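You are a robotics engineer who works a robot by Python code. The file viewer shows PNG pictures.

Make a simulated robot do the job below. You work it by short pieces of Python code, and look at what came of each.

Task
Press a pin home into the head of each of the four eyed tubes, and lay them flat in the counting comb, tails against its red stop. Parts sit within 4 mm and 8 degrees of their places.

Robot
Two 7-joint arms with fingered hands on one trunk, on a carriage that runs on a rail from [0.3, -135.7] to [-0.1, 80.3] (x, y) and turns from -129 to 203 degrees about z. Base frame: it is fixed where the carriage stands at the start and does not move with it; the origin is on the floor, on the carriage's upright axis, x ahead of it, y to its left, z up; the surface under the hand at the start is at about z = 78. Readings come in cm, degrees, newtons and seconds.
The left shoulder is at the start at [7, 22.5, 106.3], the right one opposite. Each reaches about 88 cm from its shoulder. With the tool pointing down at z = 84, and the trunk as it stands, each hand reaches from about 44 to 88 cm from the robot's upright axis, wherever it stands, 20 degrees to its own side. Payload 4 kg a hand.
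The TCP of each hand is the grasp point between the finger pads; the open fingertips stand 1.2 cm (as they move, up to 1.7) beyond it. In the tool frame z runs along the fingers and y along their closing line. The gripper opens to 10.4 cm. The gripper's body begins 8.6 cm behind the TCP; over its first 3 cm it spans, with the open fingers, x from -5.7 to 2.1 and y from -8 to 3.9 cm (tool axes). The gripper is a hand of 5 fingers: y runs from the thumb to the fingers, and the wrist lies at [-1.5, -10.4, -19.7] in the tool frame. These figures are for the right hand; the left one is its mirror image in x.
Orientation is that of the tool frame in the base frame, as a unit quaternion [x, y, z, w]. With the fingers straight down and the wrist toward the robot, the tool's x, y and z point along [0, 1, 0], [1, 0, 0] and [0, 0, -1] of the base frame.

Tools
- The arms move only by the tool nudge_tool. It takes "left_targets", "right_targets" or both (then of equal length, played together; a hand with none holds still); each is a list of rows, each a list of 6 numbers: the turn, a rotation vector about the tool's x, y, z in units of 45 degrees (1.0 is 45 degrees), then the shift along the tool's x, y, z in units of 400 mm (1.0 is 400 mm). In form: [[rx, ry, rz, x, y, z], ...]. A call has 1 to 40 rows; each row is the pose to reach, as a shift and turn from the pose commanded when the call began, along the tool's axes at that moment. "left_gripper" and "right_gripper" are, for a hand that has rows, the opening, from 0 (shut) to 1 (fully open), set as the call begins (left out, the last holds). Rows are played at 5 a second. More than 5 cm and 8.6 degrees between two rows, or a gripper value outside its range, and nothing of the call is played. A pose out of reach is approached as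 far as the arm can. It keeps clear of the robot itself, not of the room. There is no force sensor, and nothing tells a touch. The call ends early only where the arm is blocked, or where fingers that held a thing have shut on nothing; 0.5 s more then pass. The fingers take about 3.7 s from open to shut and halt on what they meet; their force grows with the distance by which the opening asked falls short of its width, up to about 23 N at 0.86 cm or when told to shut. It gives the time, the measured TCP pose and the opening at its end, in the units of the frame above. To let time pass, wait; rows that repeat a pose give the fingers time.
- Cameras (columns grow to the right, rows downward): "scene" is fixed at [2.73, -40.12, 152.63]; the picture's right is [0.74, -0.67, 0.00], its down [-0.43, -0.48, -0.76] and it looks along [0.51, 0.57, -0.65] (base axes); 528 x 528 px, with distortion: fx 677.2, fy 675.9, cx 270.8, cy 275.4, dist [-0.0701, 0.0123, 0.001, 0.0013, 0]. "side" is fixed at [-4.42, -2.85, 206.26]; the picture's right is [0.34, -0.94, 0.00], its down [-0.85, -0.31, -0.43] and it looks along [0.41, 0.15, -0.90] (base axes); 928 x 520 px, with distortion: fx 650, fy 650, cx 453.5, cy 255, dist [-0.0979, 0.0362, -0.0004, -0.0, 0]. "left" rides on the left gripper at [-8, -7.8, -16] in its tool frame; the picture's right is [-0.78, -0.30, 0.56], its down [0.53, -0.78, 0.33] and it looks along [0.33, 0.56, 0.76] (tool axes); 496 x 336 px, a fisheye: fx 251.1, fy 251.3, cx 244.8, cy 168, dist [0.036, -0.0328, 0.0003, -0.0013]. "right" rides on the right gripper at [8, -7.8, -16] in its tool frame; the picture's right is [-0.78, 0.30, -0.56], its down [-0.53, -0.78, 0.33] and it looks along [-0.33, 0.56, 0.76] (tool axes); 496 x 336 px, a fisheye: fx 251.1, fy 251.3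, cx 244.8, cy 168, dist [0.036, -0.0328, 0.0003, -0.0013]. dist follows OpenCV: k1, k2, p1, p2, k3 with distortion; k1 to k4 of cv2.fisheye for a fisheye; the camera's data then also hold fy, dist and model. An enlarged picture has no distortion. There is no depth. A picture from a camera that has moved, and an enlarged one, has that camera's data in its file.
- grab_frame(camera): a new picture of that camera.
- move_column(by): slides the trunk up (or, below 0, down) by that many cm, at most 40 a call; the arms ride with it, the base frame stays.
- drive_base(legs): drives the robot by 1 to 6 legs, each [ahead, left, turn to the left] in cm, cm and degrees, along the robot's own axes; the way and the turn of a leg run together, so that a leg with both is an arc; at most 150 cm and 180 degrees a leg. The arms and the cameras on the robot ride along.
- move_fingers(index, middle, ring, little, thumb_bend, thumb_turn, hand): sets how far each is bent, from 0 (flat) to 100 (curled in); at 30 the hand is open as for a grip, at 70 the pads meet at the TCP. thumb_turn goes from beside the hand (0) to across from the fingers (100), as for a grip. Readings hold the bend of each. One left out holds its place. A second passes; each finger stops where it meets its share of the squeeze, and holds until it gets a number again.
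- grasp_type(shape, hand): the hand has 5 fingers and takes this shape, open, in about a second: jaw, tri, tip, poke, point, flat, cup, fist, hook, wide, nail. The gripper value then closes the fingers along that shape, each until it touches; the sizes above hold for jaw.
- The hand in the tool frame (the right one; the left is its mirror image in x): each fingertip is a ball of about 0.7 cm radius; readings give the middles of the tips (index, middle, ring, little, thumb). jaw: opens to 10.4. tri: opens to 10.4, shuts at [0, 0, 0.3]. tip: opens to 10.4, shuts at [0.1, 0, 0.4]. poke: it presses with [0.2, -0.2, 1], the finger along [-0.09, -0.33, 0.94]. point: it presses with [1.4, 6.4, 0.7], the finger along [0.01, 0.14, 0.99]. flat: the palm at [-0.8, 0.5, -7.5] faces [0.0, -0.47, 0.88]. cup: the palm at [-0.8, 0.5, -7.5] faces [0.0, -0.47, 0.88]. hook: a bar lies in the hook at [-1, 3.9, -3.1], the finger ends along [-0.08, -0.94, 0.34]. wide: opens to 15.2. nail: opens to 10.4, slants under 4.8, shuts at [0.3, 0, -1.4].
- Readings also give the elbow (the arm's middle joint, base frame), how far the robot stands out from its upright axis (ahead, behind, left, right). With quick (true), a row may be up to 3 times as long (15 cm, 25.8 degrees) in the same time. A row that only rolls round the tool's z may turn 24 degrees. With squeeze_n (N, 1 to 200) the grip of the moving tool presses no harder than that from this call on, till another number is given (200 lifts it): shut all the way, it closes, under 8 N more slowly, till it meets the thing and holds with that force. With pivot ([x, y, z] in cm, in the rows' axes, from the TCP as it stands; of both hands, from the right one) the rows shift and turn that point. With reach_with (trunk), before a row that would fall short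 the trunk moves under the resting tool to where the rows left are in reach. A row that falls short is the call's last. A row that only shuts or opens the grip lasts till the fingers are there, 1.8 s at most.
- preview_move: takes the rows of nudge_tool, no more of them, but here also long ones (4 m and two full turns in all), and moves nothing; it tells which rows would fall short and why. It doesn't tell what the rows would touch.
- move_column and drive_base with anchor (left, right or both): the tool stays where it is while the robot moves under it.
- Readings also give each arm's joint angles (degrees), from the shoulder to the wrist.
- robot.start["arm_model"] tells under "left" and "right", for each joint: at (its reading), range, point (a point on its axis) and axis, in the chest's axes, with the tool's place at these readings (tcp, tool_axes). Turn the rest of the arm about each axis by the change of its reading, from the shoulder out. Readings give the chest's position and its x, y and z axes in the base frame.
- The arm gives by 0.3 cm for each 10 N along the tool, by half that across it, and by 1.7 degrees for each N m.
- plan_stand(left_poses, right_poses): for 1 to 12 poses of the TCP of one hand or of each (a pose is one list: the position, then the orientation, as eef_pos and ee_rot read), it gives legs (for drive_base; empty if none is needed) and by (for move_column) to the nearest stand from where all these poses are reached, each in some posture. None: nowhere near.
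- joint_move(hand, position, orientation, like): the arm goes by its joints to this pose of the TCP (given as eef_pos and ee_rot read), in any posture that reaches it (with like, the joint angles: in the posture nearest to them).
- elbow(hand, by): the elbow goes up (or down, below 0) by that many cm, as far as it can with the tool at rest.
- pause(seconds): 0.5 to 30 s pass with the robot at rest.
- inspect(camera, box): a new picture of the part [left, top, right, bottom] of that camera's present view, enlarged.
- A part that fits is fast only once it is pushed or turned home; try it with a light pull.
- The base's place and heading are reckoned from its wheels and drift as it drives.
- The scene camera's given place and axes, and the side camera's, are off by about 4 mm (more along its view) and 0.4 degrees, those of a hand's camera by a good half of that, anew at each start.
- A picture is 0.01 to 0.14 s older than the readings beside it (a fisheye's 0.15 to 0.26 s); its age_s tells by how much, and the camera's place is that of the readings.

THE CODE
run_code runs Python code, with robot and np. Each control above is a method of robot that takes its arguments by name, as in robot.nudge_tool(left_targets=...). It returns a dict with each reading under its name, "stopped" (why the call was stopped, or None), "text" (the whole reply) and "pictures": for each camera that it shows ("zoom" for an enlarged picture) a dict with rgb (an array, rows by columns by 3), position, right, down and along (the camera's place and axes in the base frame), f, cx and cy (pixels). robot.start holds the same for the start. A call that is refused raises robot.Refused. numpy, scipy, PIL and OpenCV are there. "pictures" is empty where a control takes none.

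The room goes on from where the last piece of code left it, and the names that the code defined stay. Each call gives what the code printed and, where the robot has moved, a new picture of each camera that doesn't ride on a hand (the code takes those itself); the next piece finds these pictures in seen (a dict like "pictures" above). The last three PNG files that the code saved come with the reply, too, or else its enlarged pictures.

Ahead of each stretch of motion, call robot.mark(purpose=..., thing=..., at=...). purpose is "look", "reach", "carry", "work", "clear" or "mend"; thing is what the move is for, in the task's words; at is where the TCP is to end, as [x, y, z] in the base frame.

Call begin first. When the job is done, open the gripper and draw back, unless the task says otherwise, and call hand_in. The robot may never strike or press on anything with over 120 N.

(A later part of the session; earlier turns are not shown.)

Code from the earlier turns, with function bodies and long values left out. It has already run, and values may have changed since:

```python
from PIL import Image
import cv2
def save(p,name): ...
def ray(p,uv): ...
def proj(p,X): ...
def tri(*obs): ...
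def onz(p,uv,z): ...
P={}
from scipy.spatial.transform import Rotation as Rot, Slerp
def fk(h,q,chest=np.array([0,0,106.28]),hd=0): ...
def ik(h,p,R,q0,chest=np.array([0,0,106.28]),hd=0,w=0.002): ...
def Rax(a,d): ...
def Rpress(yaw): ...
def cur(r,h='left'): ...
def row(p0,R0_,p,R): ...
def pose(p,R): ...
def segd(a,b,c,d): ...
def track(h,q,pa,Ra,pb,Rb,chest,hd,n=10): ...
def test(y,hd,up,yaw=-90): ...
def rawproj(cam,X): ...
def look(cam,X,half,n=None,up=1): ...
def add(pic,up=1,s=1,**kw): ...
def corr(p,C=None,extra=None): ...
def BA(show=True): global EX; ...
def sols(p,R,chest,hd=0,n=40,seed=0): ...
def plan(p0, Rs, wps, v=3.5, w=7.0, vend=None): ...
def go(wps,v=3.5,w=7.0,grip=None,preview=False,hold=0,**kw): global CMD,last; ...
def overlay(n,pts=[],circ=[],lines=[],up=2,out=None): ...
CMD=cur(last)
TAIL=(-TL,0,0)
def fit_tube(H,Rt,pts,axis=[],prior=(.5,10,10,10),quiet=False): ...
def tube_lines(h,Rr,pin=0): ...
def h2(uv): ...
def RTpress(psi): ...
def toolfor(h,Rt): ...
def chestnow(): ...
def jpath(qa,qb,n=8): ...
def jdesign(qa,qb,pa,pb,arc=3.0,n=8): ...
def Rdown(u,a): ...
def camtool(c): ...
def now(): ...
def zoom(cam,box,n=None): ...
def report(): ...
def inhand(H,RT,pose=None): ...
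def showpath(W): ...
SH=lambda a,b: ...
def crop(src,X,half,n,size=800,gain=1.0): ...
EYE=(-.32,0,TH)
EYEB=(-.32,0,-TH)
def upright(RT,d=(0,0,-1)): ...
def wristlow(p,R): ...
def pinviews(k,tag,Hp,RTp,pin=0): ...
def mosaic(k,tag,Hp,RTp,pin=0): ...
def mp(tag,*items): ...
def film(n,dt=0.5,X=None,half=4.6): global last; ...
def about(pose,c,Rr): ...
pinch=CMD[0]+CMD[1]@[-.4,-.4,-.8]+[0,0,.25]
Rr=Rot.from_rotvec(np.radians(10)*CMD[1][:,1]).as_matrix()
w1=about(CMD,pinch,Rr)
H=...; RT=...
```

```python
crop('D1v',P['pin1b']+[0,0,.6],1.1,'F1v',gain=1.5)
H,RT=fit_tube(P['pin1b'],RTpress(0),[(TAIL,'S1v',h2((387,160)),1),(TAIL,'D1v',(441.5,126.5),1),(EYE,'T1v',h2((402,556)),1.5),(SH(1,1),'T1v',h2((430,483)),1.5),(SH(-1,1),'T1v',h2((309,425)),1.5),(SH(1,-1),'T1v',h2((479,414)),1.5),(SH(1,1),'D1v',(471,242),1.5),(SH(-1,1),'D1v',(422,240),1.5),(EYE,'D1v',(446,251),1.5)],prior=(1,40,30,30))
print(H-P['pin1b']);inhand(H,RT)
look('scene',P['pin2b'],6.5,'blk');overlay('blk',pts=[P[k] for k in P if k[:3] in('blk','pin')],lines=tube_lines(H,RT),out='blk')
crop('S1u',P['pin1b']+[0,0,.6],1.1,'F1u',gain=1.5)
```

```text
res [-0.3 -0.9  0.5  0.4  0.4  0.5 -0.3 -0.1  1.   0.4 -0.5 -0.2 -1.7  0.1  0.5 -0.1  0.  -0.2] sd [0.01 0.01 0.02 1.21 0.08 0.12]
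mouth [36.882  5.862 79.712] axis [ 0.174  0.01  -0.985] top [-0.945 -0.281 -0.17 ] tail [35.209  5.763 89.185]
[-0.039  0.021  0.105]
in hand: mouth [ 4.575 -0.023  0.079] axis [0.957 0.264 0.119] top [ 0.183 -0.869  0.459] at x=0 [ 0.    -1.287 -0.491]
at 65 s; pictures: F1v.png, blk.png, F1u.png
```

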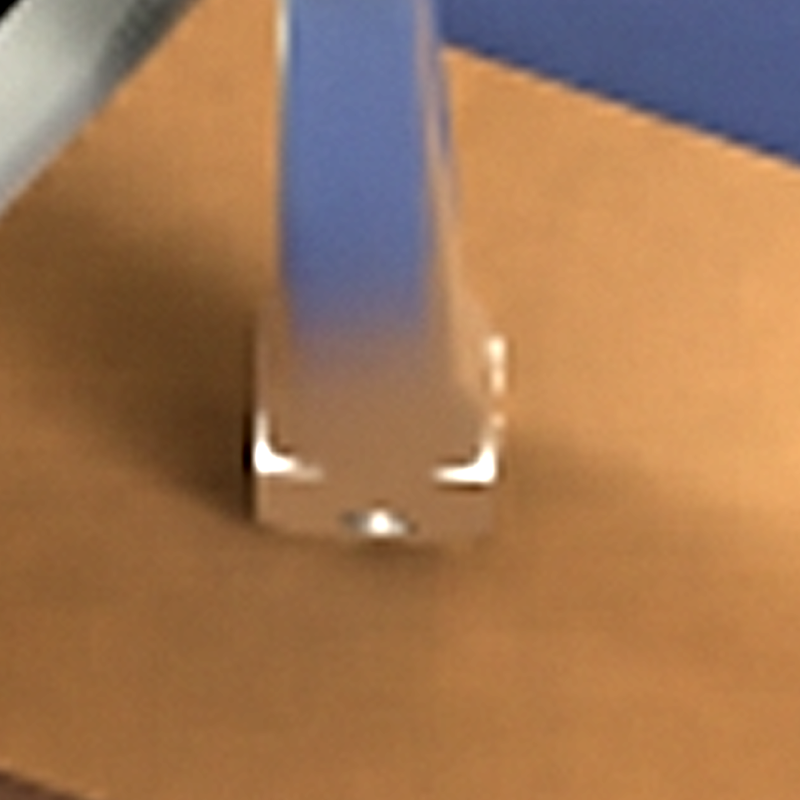

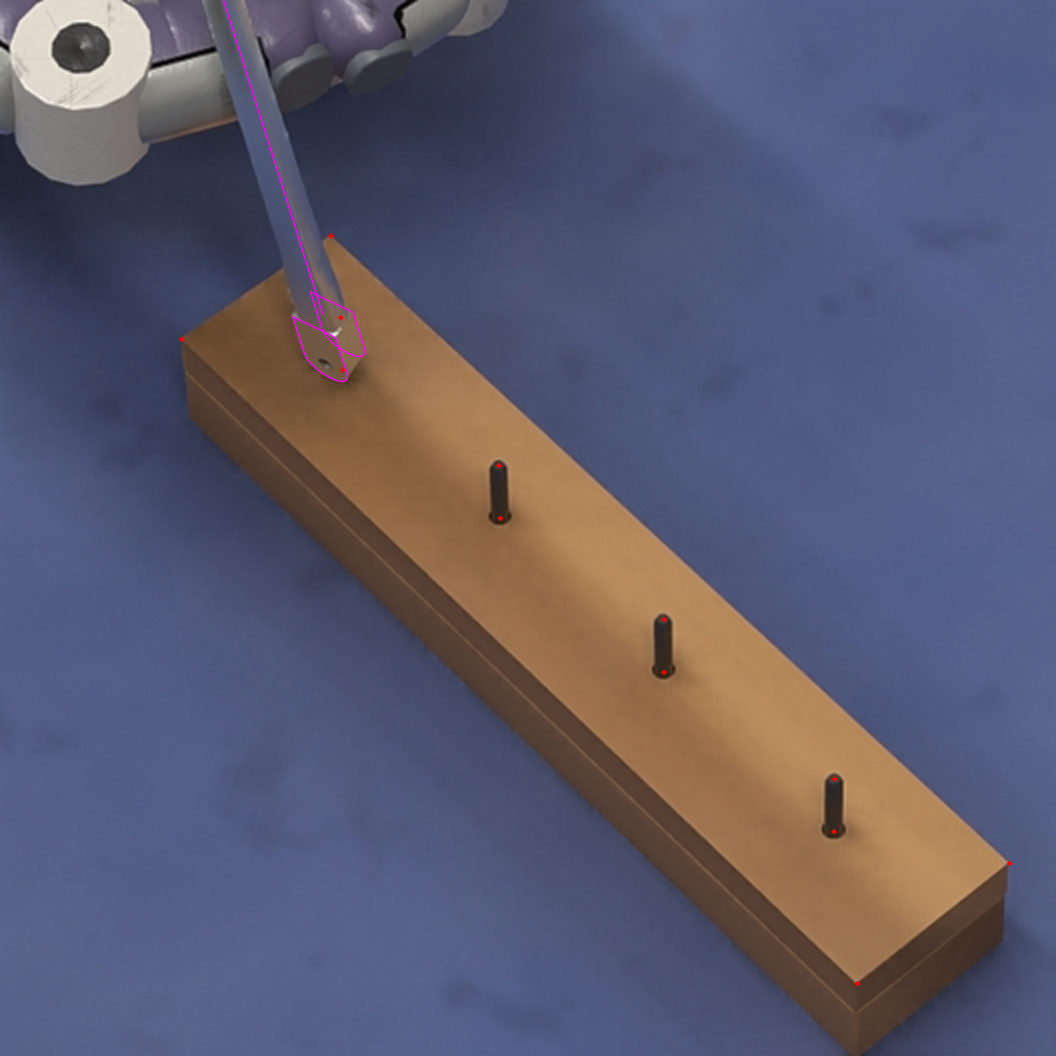

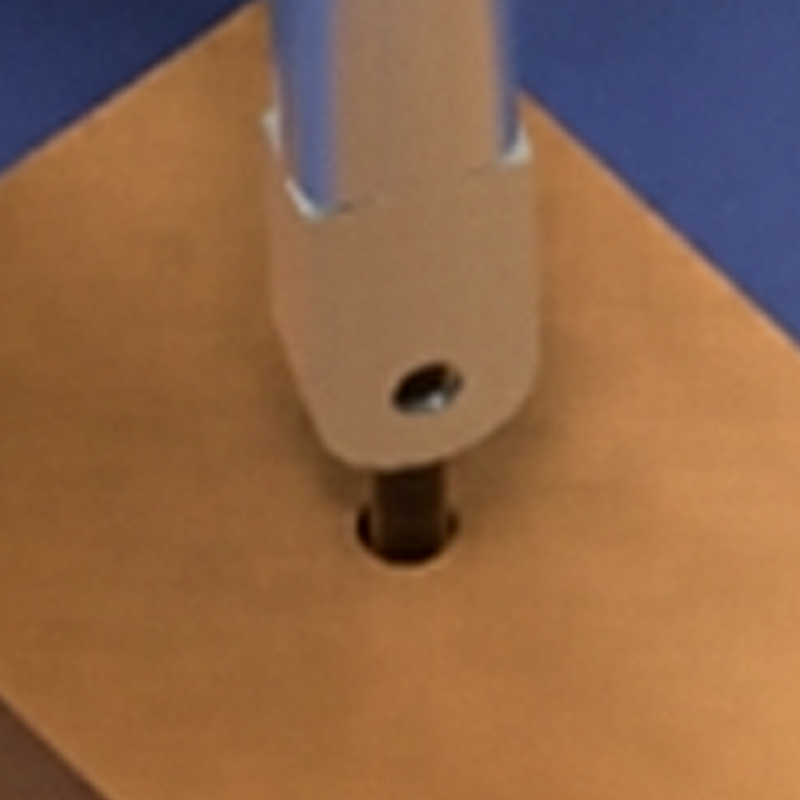

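```python
pb=CMD[0]+CMD[1]@[0,0,-3.2]+[0,0,1.5]
robot.mark(purpose='mend',thing='first eyed tube',at=list(pb))
go([(pb,CMD[1])],v=0.9,grip=0.3)
last=robot.grasp_type(shape='tri',hand='left');report()
look('scene',P['pin1b']+[-.8,0,4],4.8,'S1w',2);look('side',P['pin1b']+[-.5,0,2],3,'D1w');look('scene',P['pin1b']+[0,0,.5],1.6,'T1w',2)
```

```text
t 67.2 stopped None pos [37.686  8.201 86.581] err [-0.085 -0.048  0.351] [ 0.08 -0.19 -0.33] w 3.08
  q [66.4, 76.7, -121.5, 107.7, 34.5, 39.9, 105.7] elb [15.43, 43.03, 113.68] chest z 118.21 tips [[-0.19, 2.3, -1.4], [0.78, -0.37, -4.76], [-0.2, -2.27, -1.49]]
t 68.1 stopped None pos [37.704  8.21  86.576] err [-0.068 -0.039  0.346] [ 0.06 -0.18 -0.29] w 9.33
  q [66.4, 76.7, -121.5, 107.6, 34.6, 39.9, 105.7] elb [15.43, 43.03, 113.68] chest z 118.21 tips [[-0.79, 5.56, 0.35], [0.9, 5.15, 0.44], [-0.15, -5.95, 0.2]]
at 68 s; pictures: scene, side, S1w.png, D1w.png, T1w.png
```

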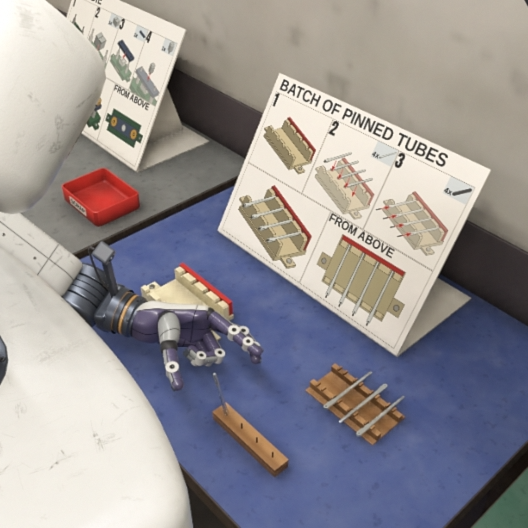

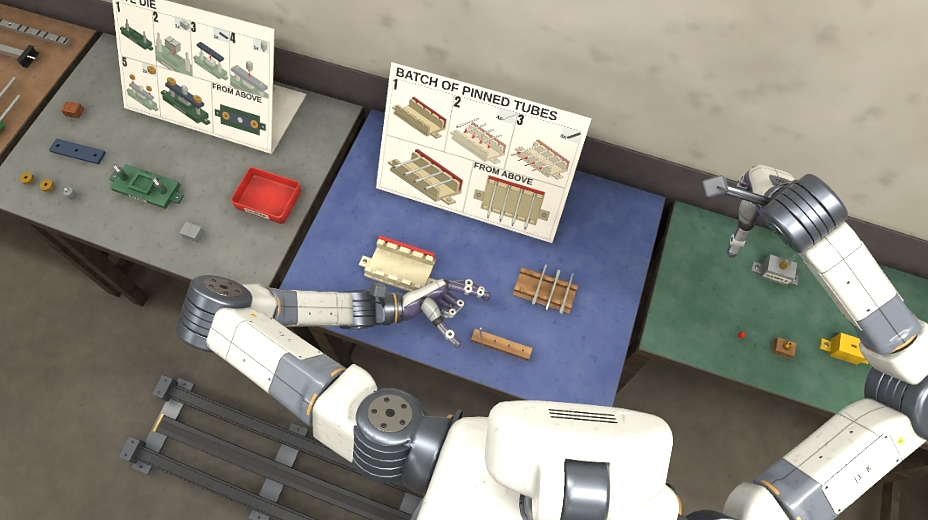

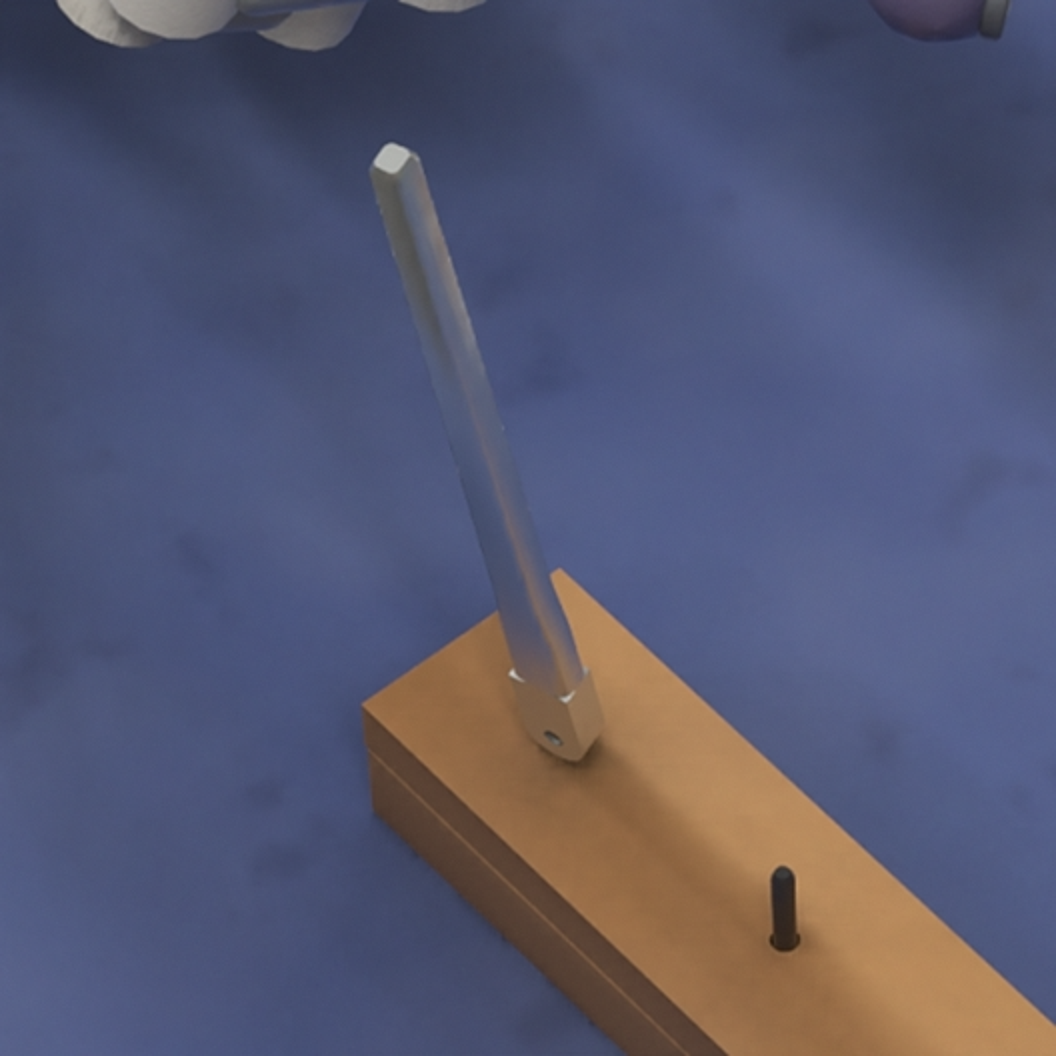

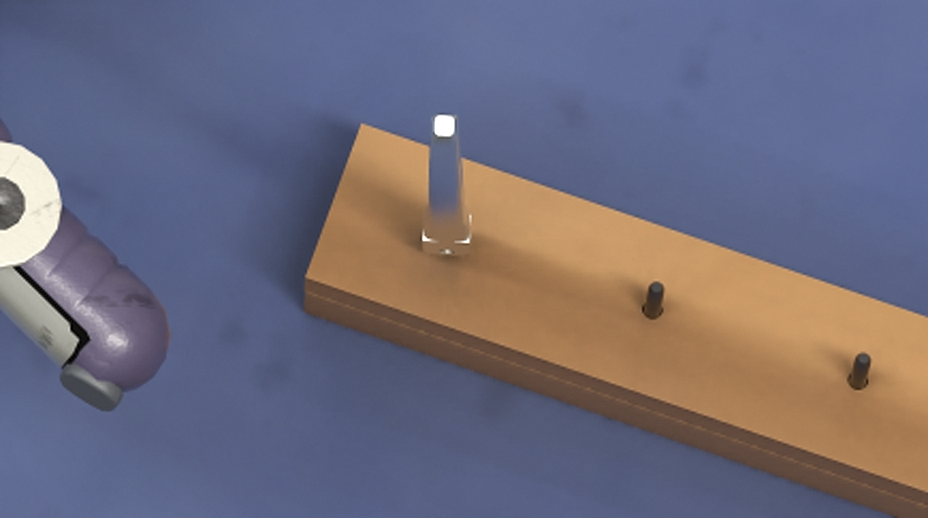

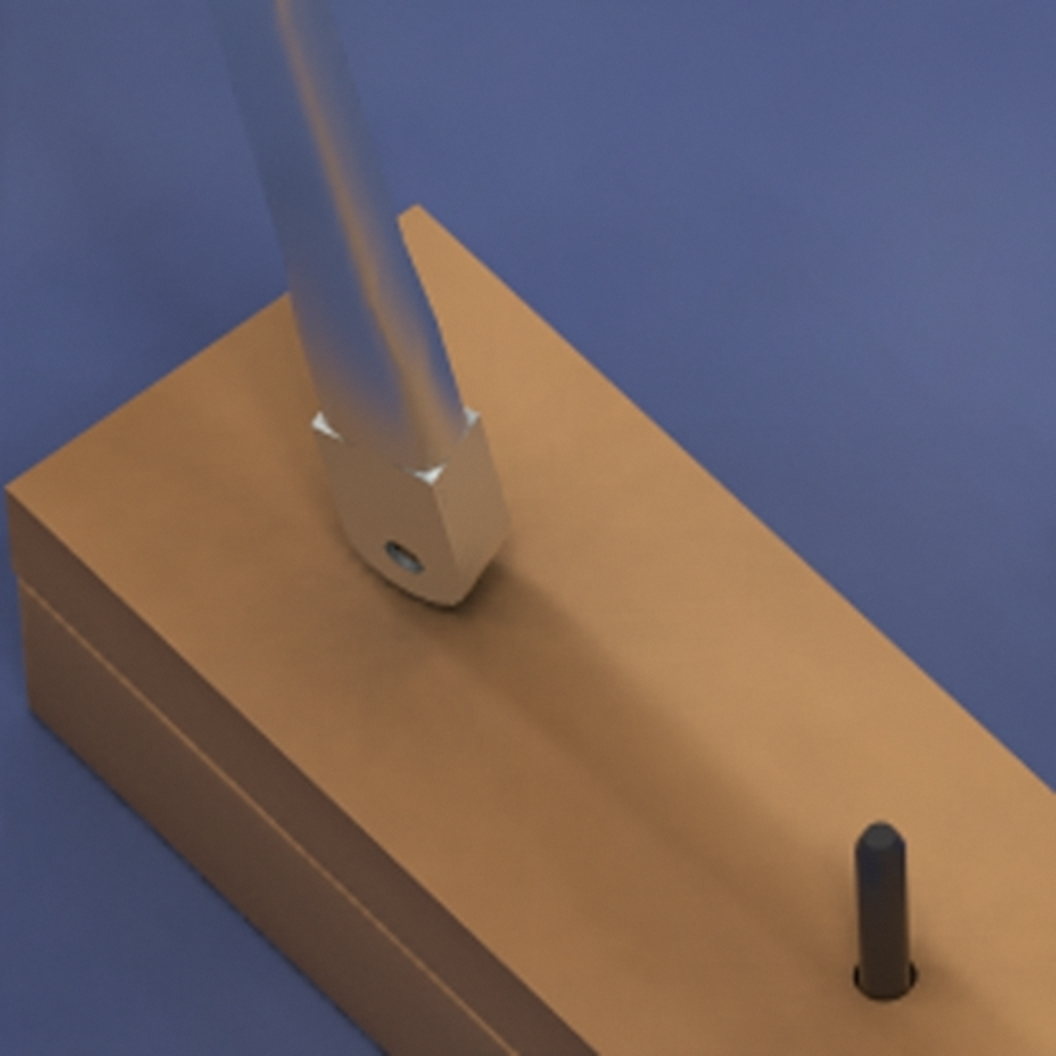

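```python
H,RT=fit_tube(H,RT,[(TAIL,'S1w',h2((392,158)),1),(TAIL,'D1w',(444.5,125.5),1),(EYE,'T1w',h2((403,556)),1.5),(SH(1,1),'T1w',h2((432,484)),1.5),(SH(-1,1),'T1w',h2((311,425)),1.5),(SH(1,-1),'T1w',h2((481,415)),1.5),(SH(1,1),'D1w',(471,242),1.5),(SH(-1,1),'D1w',(422,240),1.5),(EYE,'D1w',(447,251),1.5)],prior=(1,40,30,30))
CMD=(CMD[0]+[-.03,.04,.31],Rot.from_rotvec(np.radians([.08,-.2,-.27])).as_matrix()@CMD[1])
RTg=RT@Rax('x',180);Hs=H.copy()
def nominal(a,s,z=.38,y=-.08):
    ax=np.array([np.cos(np.radians(a)),0,np.sin(np.radians(a))]);top=np.array([ax[2],0,-ax[0]])
    return np.array([0,y,z])+s*ax,np.array([ax,np.cross(top,ax),top]).T
HT,RTT=nominal(7,6.0)
pg,Rg=toolfor(H,Rax('z',6)@RTg)
sl=Slerp([0,1],Rot.from_matrix([CMD[1],Rg]))
W=[(np.array([38.2,7.8,86.8]),sl(.5).as_matrix()),(pg+Rg@[0,0,-2.2],Rg),(pg,Rg)]
showpath(W);print(wristlow(pg,Rg));go(W,preview=True,v=.8,w=5)
```

```text
res [-0.5 -0.2  0.4 -0.1  0.4  0.5 -0.5 -0.3  0.9  0.3 -0.5 -0.3 -1.3  0.2  1.  -0.2 -0.3 -0.1] sd [0.01 0.01 0.02 1.21 0.08 0.09]
mouth [36.88   5.853 79.719] axis [ 0.171  0.013 -0.985] top [-0.946 -0.276 -0.168] tail [35.237  5.733 89.197]
[38.2  7.8 86.8] mouth [38.2  8.  80.7] palm [43.8 14.9 82.8] cam [40.9 23.5 98.1] wr [42.3 29.6 89.6]
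[38.2  6.5 86.4] mouth [38.8  6.7 80.3] palm [46.9  9.9 83.1] cam [47.2 19.  98.3] wr [52.2 23.5 90.2]
[36.2  5.7 85.7] mouth [36.9  5.9 79.7] palm [44.9  9.1 82.5] cam [45.3 18.2 97.7] wr [50.2 22.7 89.6]
(array([  83.,   44., -134.,   80.,    1.,   77.,  120.]), array([50.214, 22.764, 89.597]), array([-0.581,  0.488, -0.652]), np.float64(83.91288274565672))
17 every row is in reach
left fingertips at the last pose, as now bent (base frame): [[37.9, 0.4, 86.5], [38.4, 0.3, 84.8], [41.7, 8.7, 84.7], [42.4, 9.1, 83.7], [33.9, 11.4, 85.3]]
at 68 s; pictures: scene, side
```

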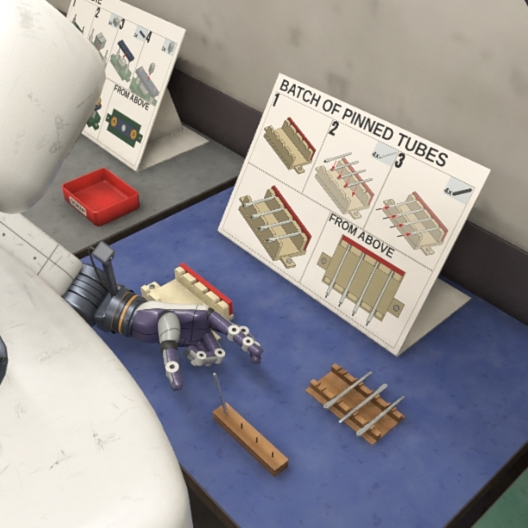

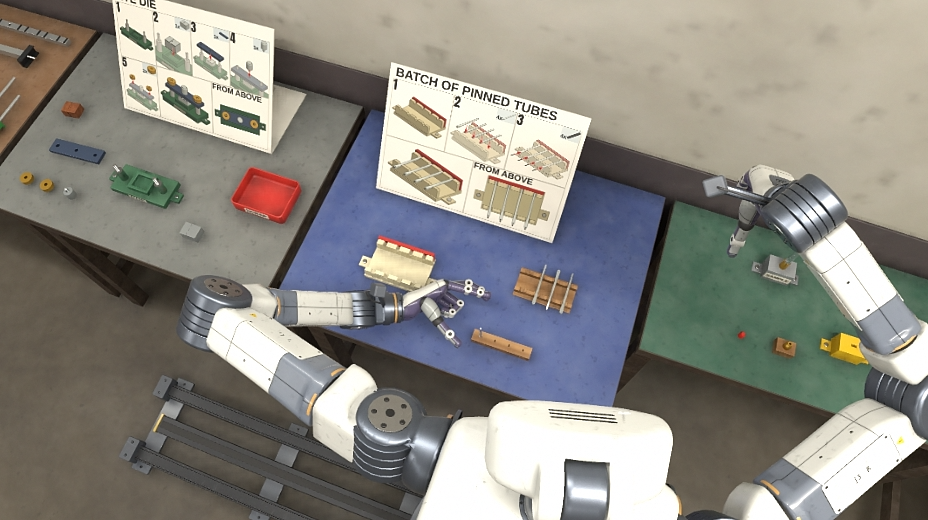

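```python
robot.mark(purpose='mend',thing='first eyed tube',at=list(pg))
go(W,v=.8,w=5,grip=0.15,hold=1)
p,R=CMD;X=p+R@[0,0,.4]
look('scene',X,3,'S1x');look('side',X,3,'tmpD');crop('tmpD',X,3,'D1x',528);look('left',X,3,'L1x')
tips=np.array(last['left_fingertips'])
for n in['S1x','D1x','L1x']: overlay(n,circ=[(p+R@tips[i],.72 if i<4 else .8) for i in(0,1,4)],lines=tube_lines(H,RT),out=n)
```

```text
t 72.1 stopped None pos [36.231  5.696 85.629] err [-0.003 -0.04  -0.113] [-0.1   0.16  0.04] w 1.52
  q [76.4, 47.7, -122.9, 79.0, -7.0, 78.0, 125.7] elb [30.4, 34.52, 111.18] chest z 118.2 tips [[-0.82, 1.55, 0.4], [0.86, 1.53, 0.42], [0.03, -1.59, 0.31]]
at 72 s; pictures: scene, side, S1x.png, D1x.png, L1x.png
```

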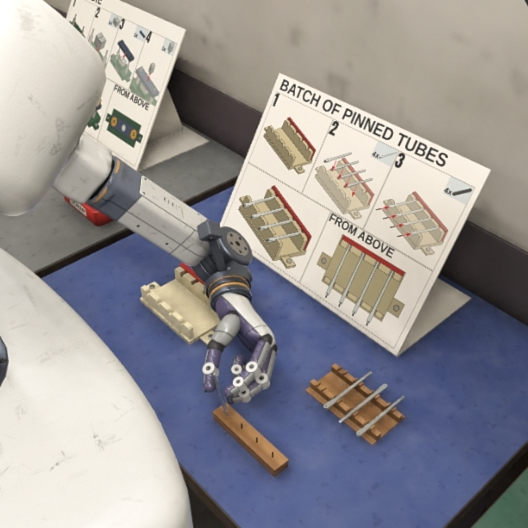

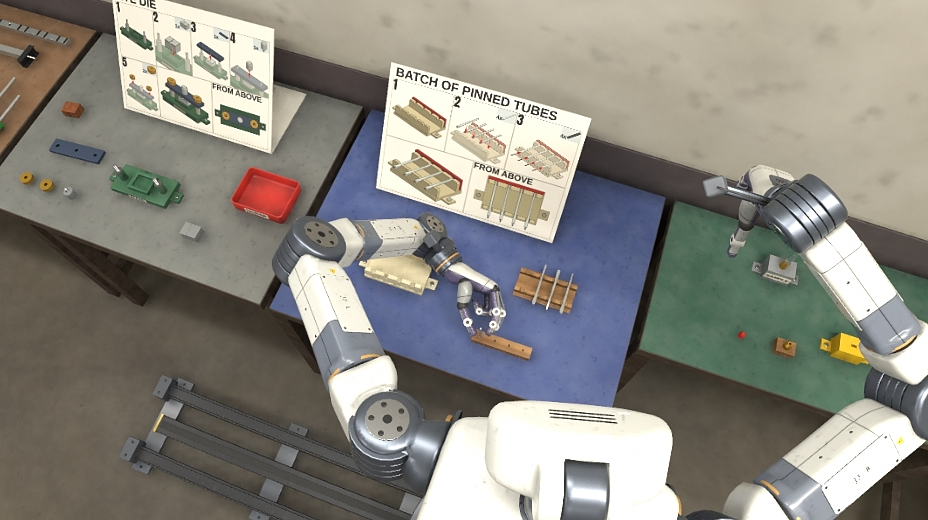

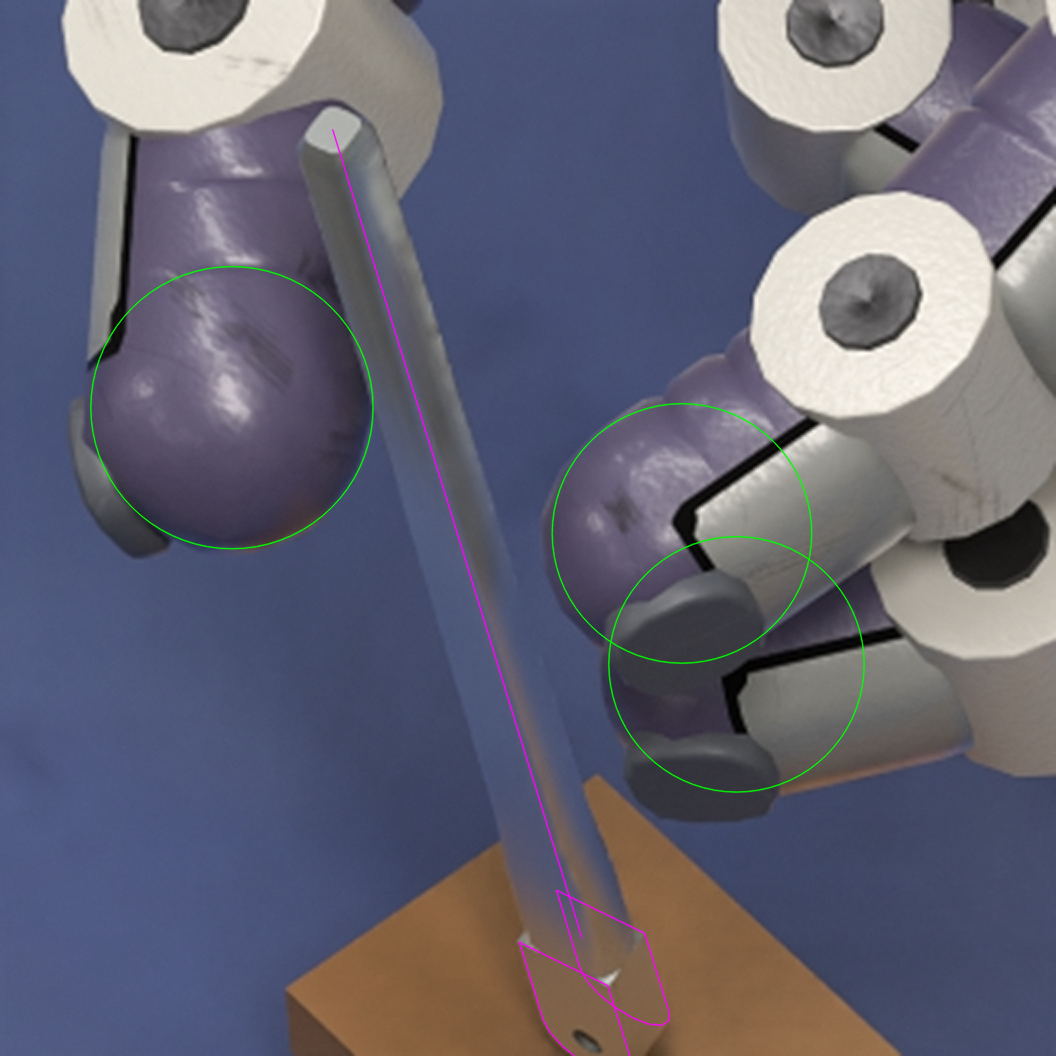

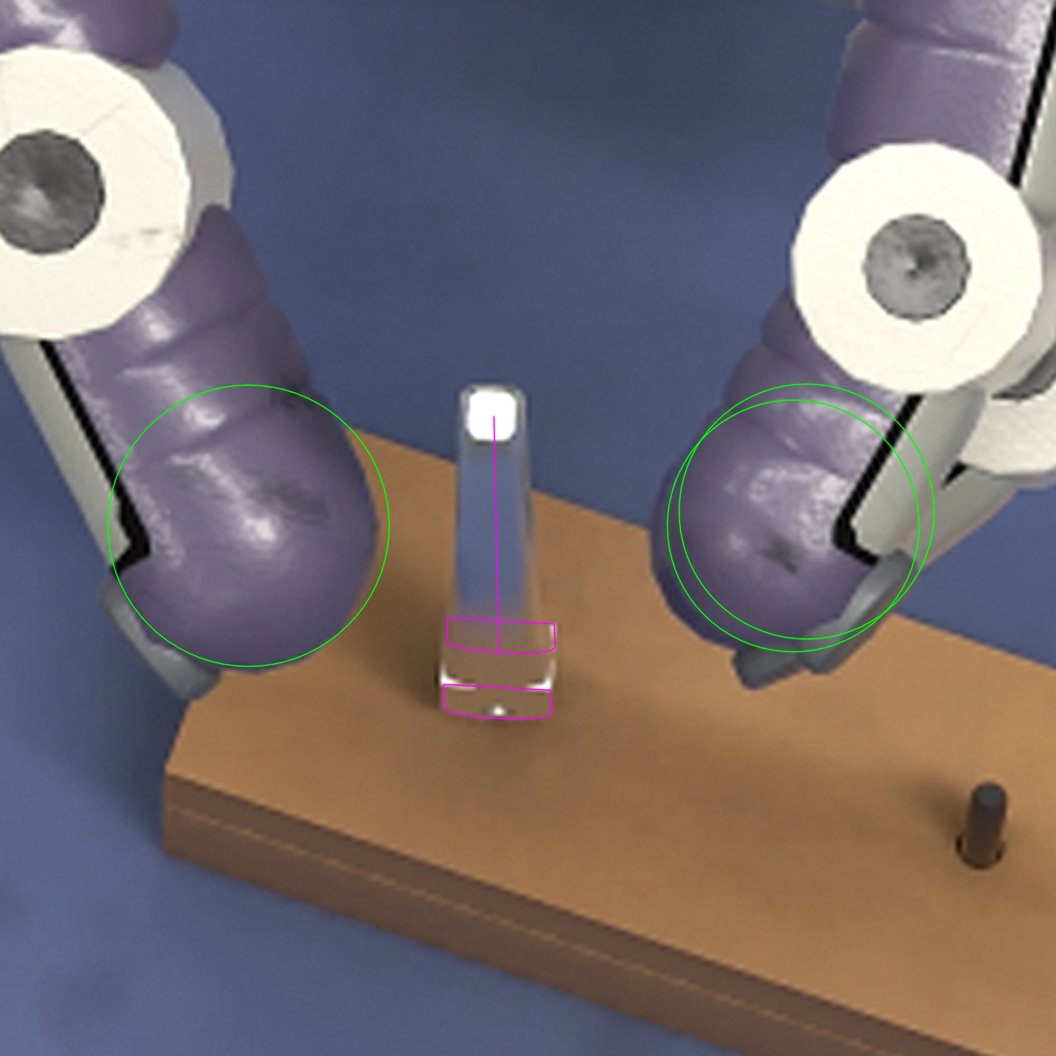

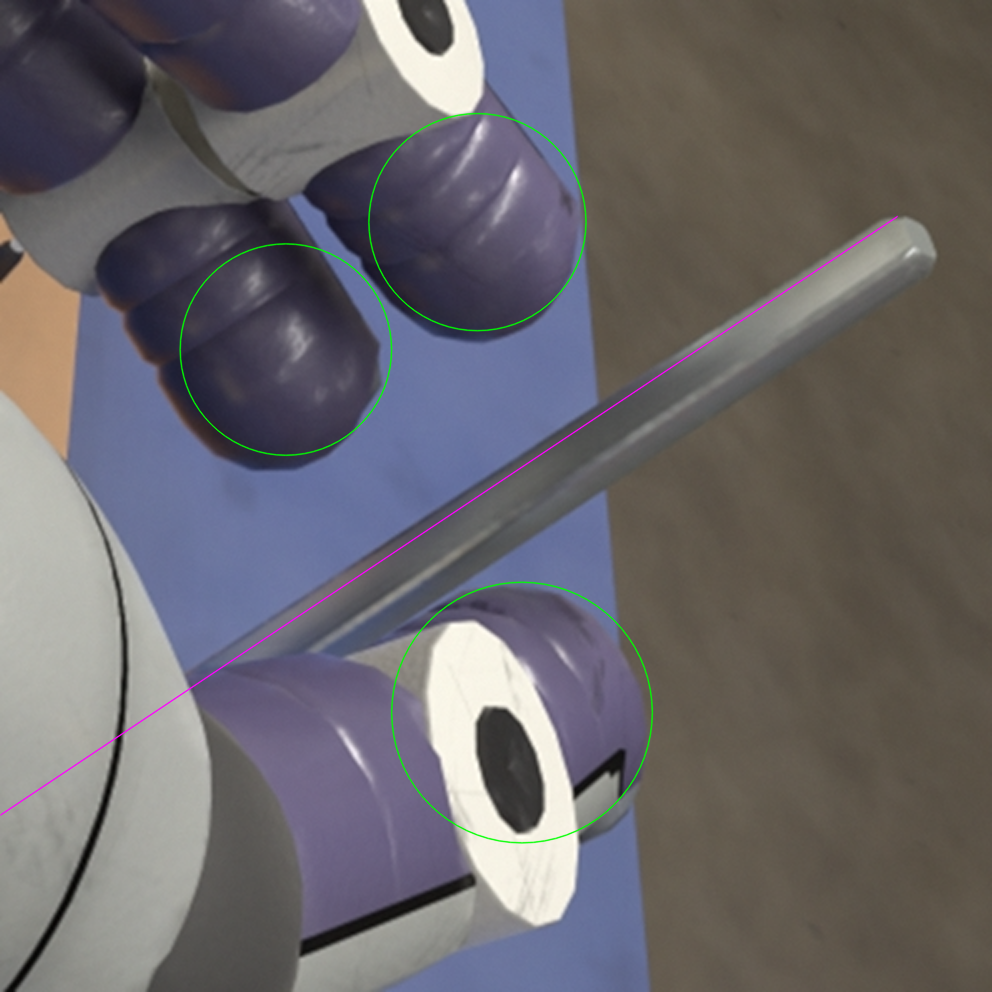

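```python
def gripviews(tag):
    p,R=CMD;X=p+R@[0,0,.4]
    a=look('scene',X,3,'S'+tag);look('side',X,3,'tmpD');b=crop('tmpD',X,2.2,'D'+tag,528);c=look('left',X,3,'L'+tag)
    return np.hstack([a['rgb'],b['rgb'],cv2.resize(c['rgb'],(528,528))])
go([CMD],grip=0.0,squeeze_n=5)
i1=gripviews('1y')
last=robot.pause(seconds=2);report()
i2=gripviews('1z')
Image.fromarray(np.vstack([i1,i2])).save('film.png')
import os
for n in['S1y','D1y','L1y','S1z','D1z','L1z','tmpD']: os.remove(n+'.png')
```

```text
t 73.5 stopped None pos [36.237  5.705 85.619] err [ 0.002 -0.032 -0.123] [-0.1   0.16  0.11] w 0.24
  q [76.4, 47.7, -122.9, 79.0, -7.0, 78.0, 125.6] elb [30.43, 34.36, 111.42] chest z 118.2 tips [[-0.74, 0.59, 0.36], [0.79, 0.79, 0.43], [-0.01, -0.91, 0.18]]
t 75.5 stopped None pos [36.237  5.704 85.62 ] err [ 0.003 -0.033 -0.122] [-0.1   0.15  0.11] w 0.24
  q [76.4, 47.7, -122.9, 79.0, -7.0, 78.0, 125.6] elb [30.43, 34.36, 111.42] chest z 118.2 tips [[-0.84, 0.59, 0.36], [0.84, 0.64, 0.39], [-0.01, -0.91, 0.18]]
at 75 s; pictures: scene, side, film.png
```

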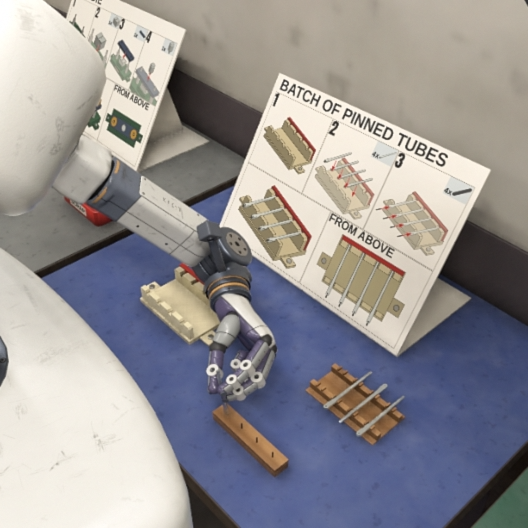

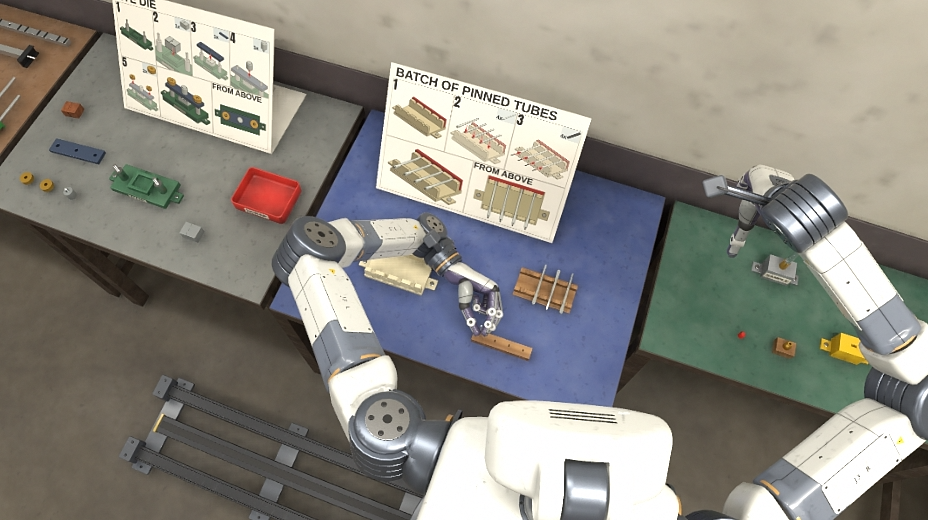

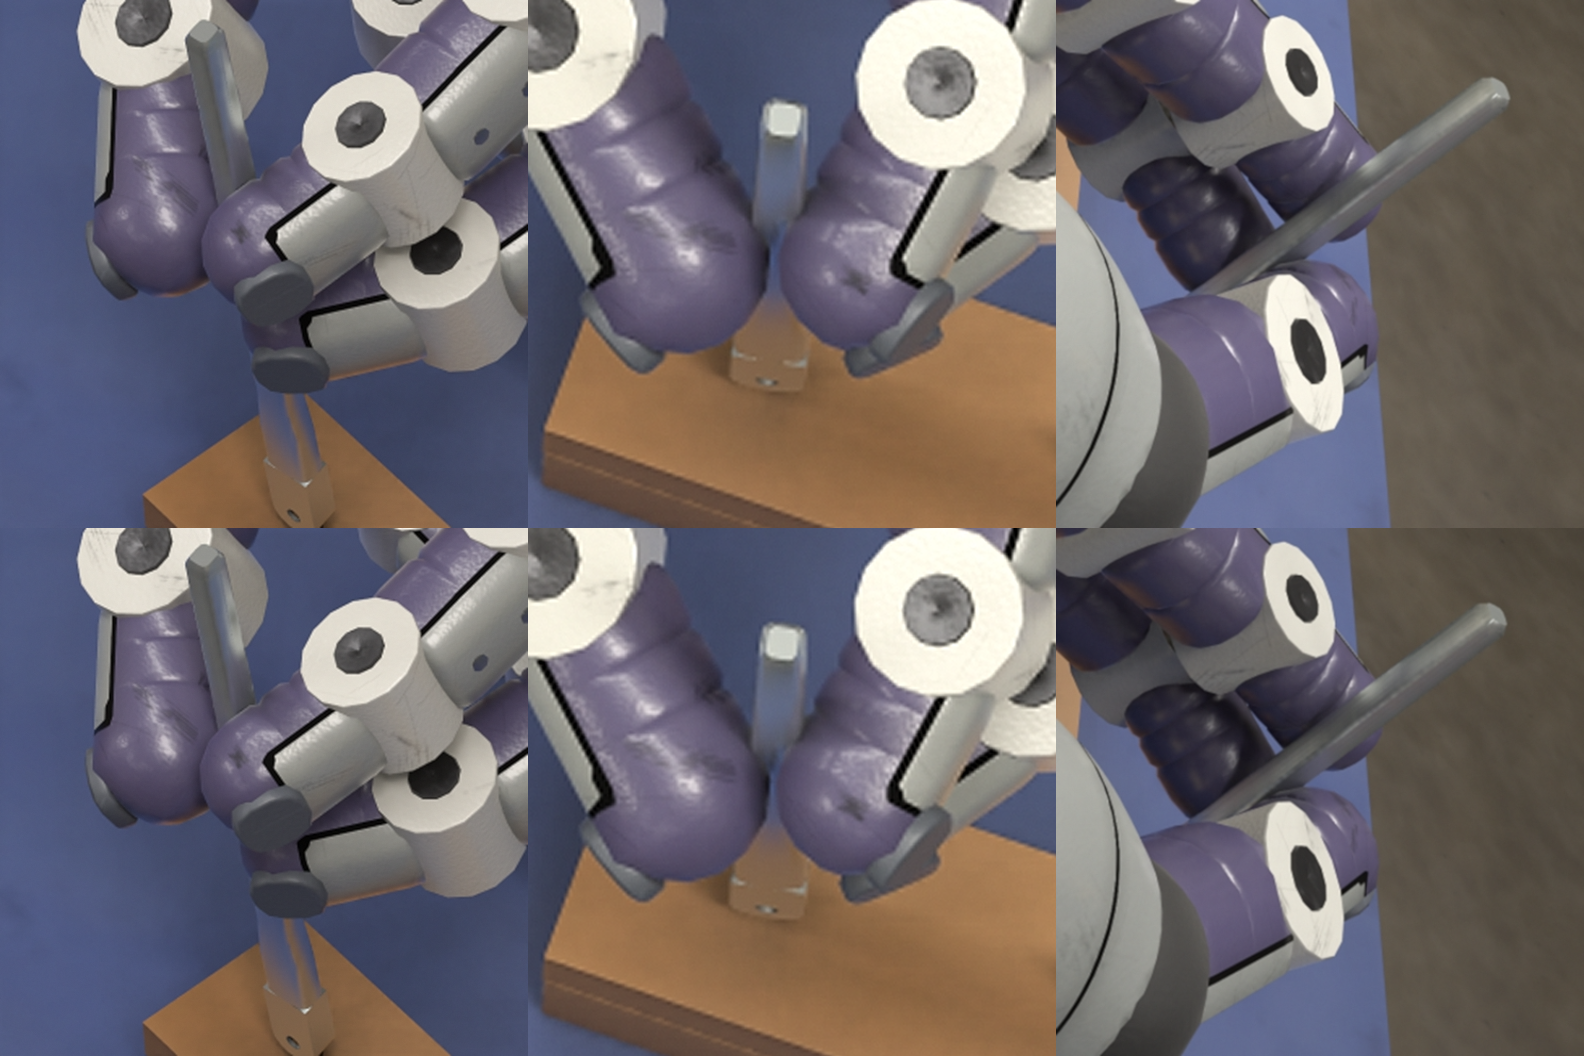

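```python
H,RT=fit_tube(H,RT,[(TAIL,'S1z',(204,557-528),1),(TAIL,'D1z',(782-528,643-528),1.5),(EYE,'S1z',(292,1042-528),1),(EYE,'D1z',(767-528,909-528),2),(SH(1,1),'S1z',(303,1015-528),1.5),(SH(1,1),'D1z',(807-528,893-528),2),(SH(-1,1),'D1z',(730-528,886-528),2)],prior=(.1,10,10,10))
RT=RT@Rax('x',180);HT,RTT=inhand(H,RT)
Hb=P['pin1b']+[0,0,.12]
RTa=upright(Rax('z',25)@RT,(.07,.04,-1));RTb=upright(Rax('z',52)@RT)
W=[toolfor(H*.5+Hb*.5,RTa),toolfor(Hb,RTb)]
showpath(W);print([wristlow(*w)[3] for w in W])
robot.mark(purpose='work',thing='pin into first eyed tube',at=list(W[-1][0]))
def around(Ha,Ra,Hb_,Rb,n=5):
    sl=Slerp([0,1],Rot.from_matrix([Ra,Rb]));return [toolfor(Ha+(Hb_-Ha)*t,sl(t).as_matrix()) for t in np.linspace(0,1,n+1)[1:]]
go(around(H,RT,H*.5+Hb*.5,RTa)+around(H*.5+Hb*.5,RTa,Hb,RTb)+[toolfor(Hb-[0,0,.3],RTb)],v=.12,w=4.5,hold=1)
pinviews(1,'2a',P['pin1b'],RTb)
```

```text
res [-0.6 -1.   1.   0.6  0.3  1.5 -0.5  0.5  1.1 -0.8 -1.7 -0.1  0.5 -0.9] sd [0.01 0.01 0.02 1.89 0.07 0.12]
mouth [36.894  5.895 79.722] axis [ 0.111  0.009 -0.994] top [-0.97  -0.216 -0.11 ] tail [35.825  5.805 89.282]
in hand: mouth [ 5.96  -0.113  1.083] axis [ 0.983 -0.002  0.183] top [ 0.181  0.165 -0.97 ] at x=0 [ 0.    -0.099 -0.026]
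[36.5  5.5 85.8] mouth [36.9  5.9 79.7] palm [42.9 12.2 82.2] cam [39.8 20.9 97.4] wr [42.1 26.9 89.1]
[37.   5.8 85.8] mouth [36.9  5.8 79.7] palm [39.5 14.4 81.5] cam [33.4 21.7 96.6] wr [32.4 27.5 87.9]
[np.float64(83.42746100786593), np.float64(82.85850995914001)]
t 79.7 stopped stopped in row 18 (left hand): the held thing left the tool; the commanded pose is now the measured one pos [37.079  5.896 85.353] err [ 0.071  0.107 -0.132] [0.01 0.18 0.06] w 0.0
  q [57.1, 72.7, -111.2, 104.7, 27.0, 41.8, 105.6] elb [16.91, 42.59, 110.93] chest z 118.2 tips [[-0.91, 0.37, 0.41], [0.89, 0.29, 0.44], [0.02, -0.61, 0.3]]
at 80 s; pictures: scene, side, S2a.png, M2a.png, O2a.png
```

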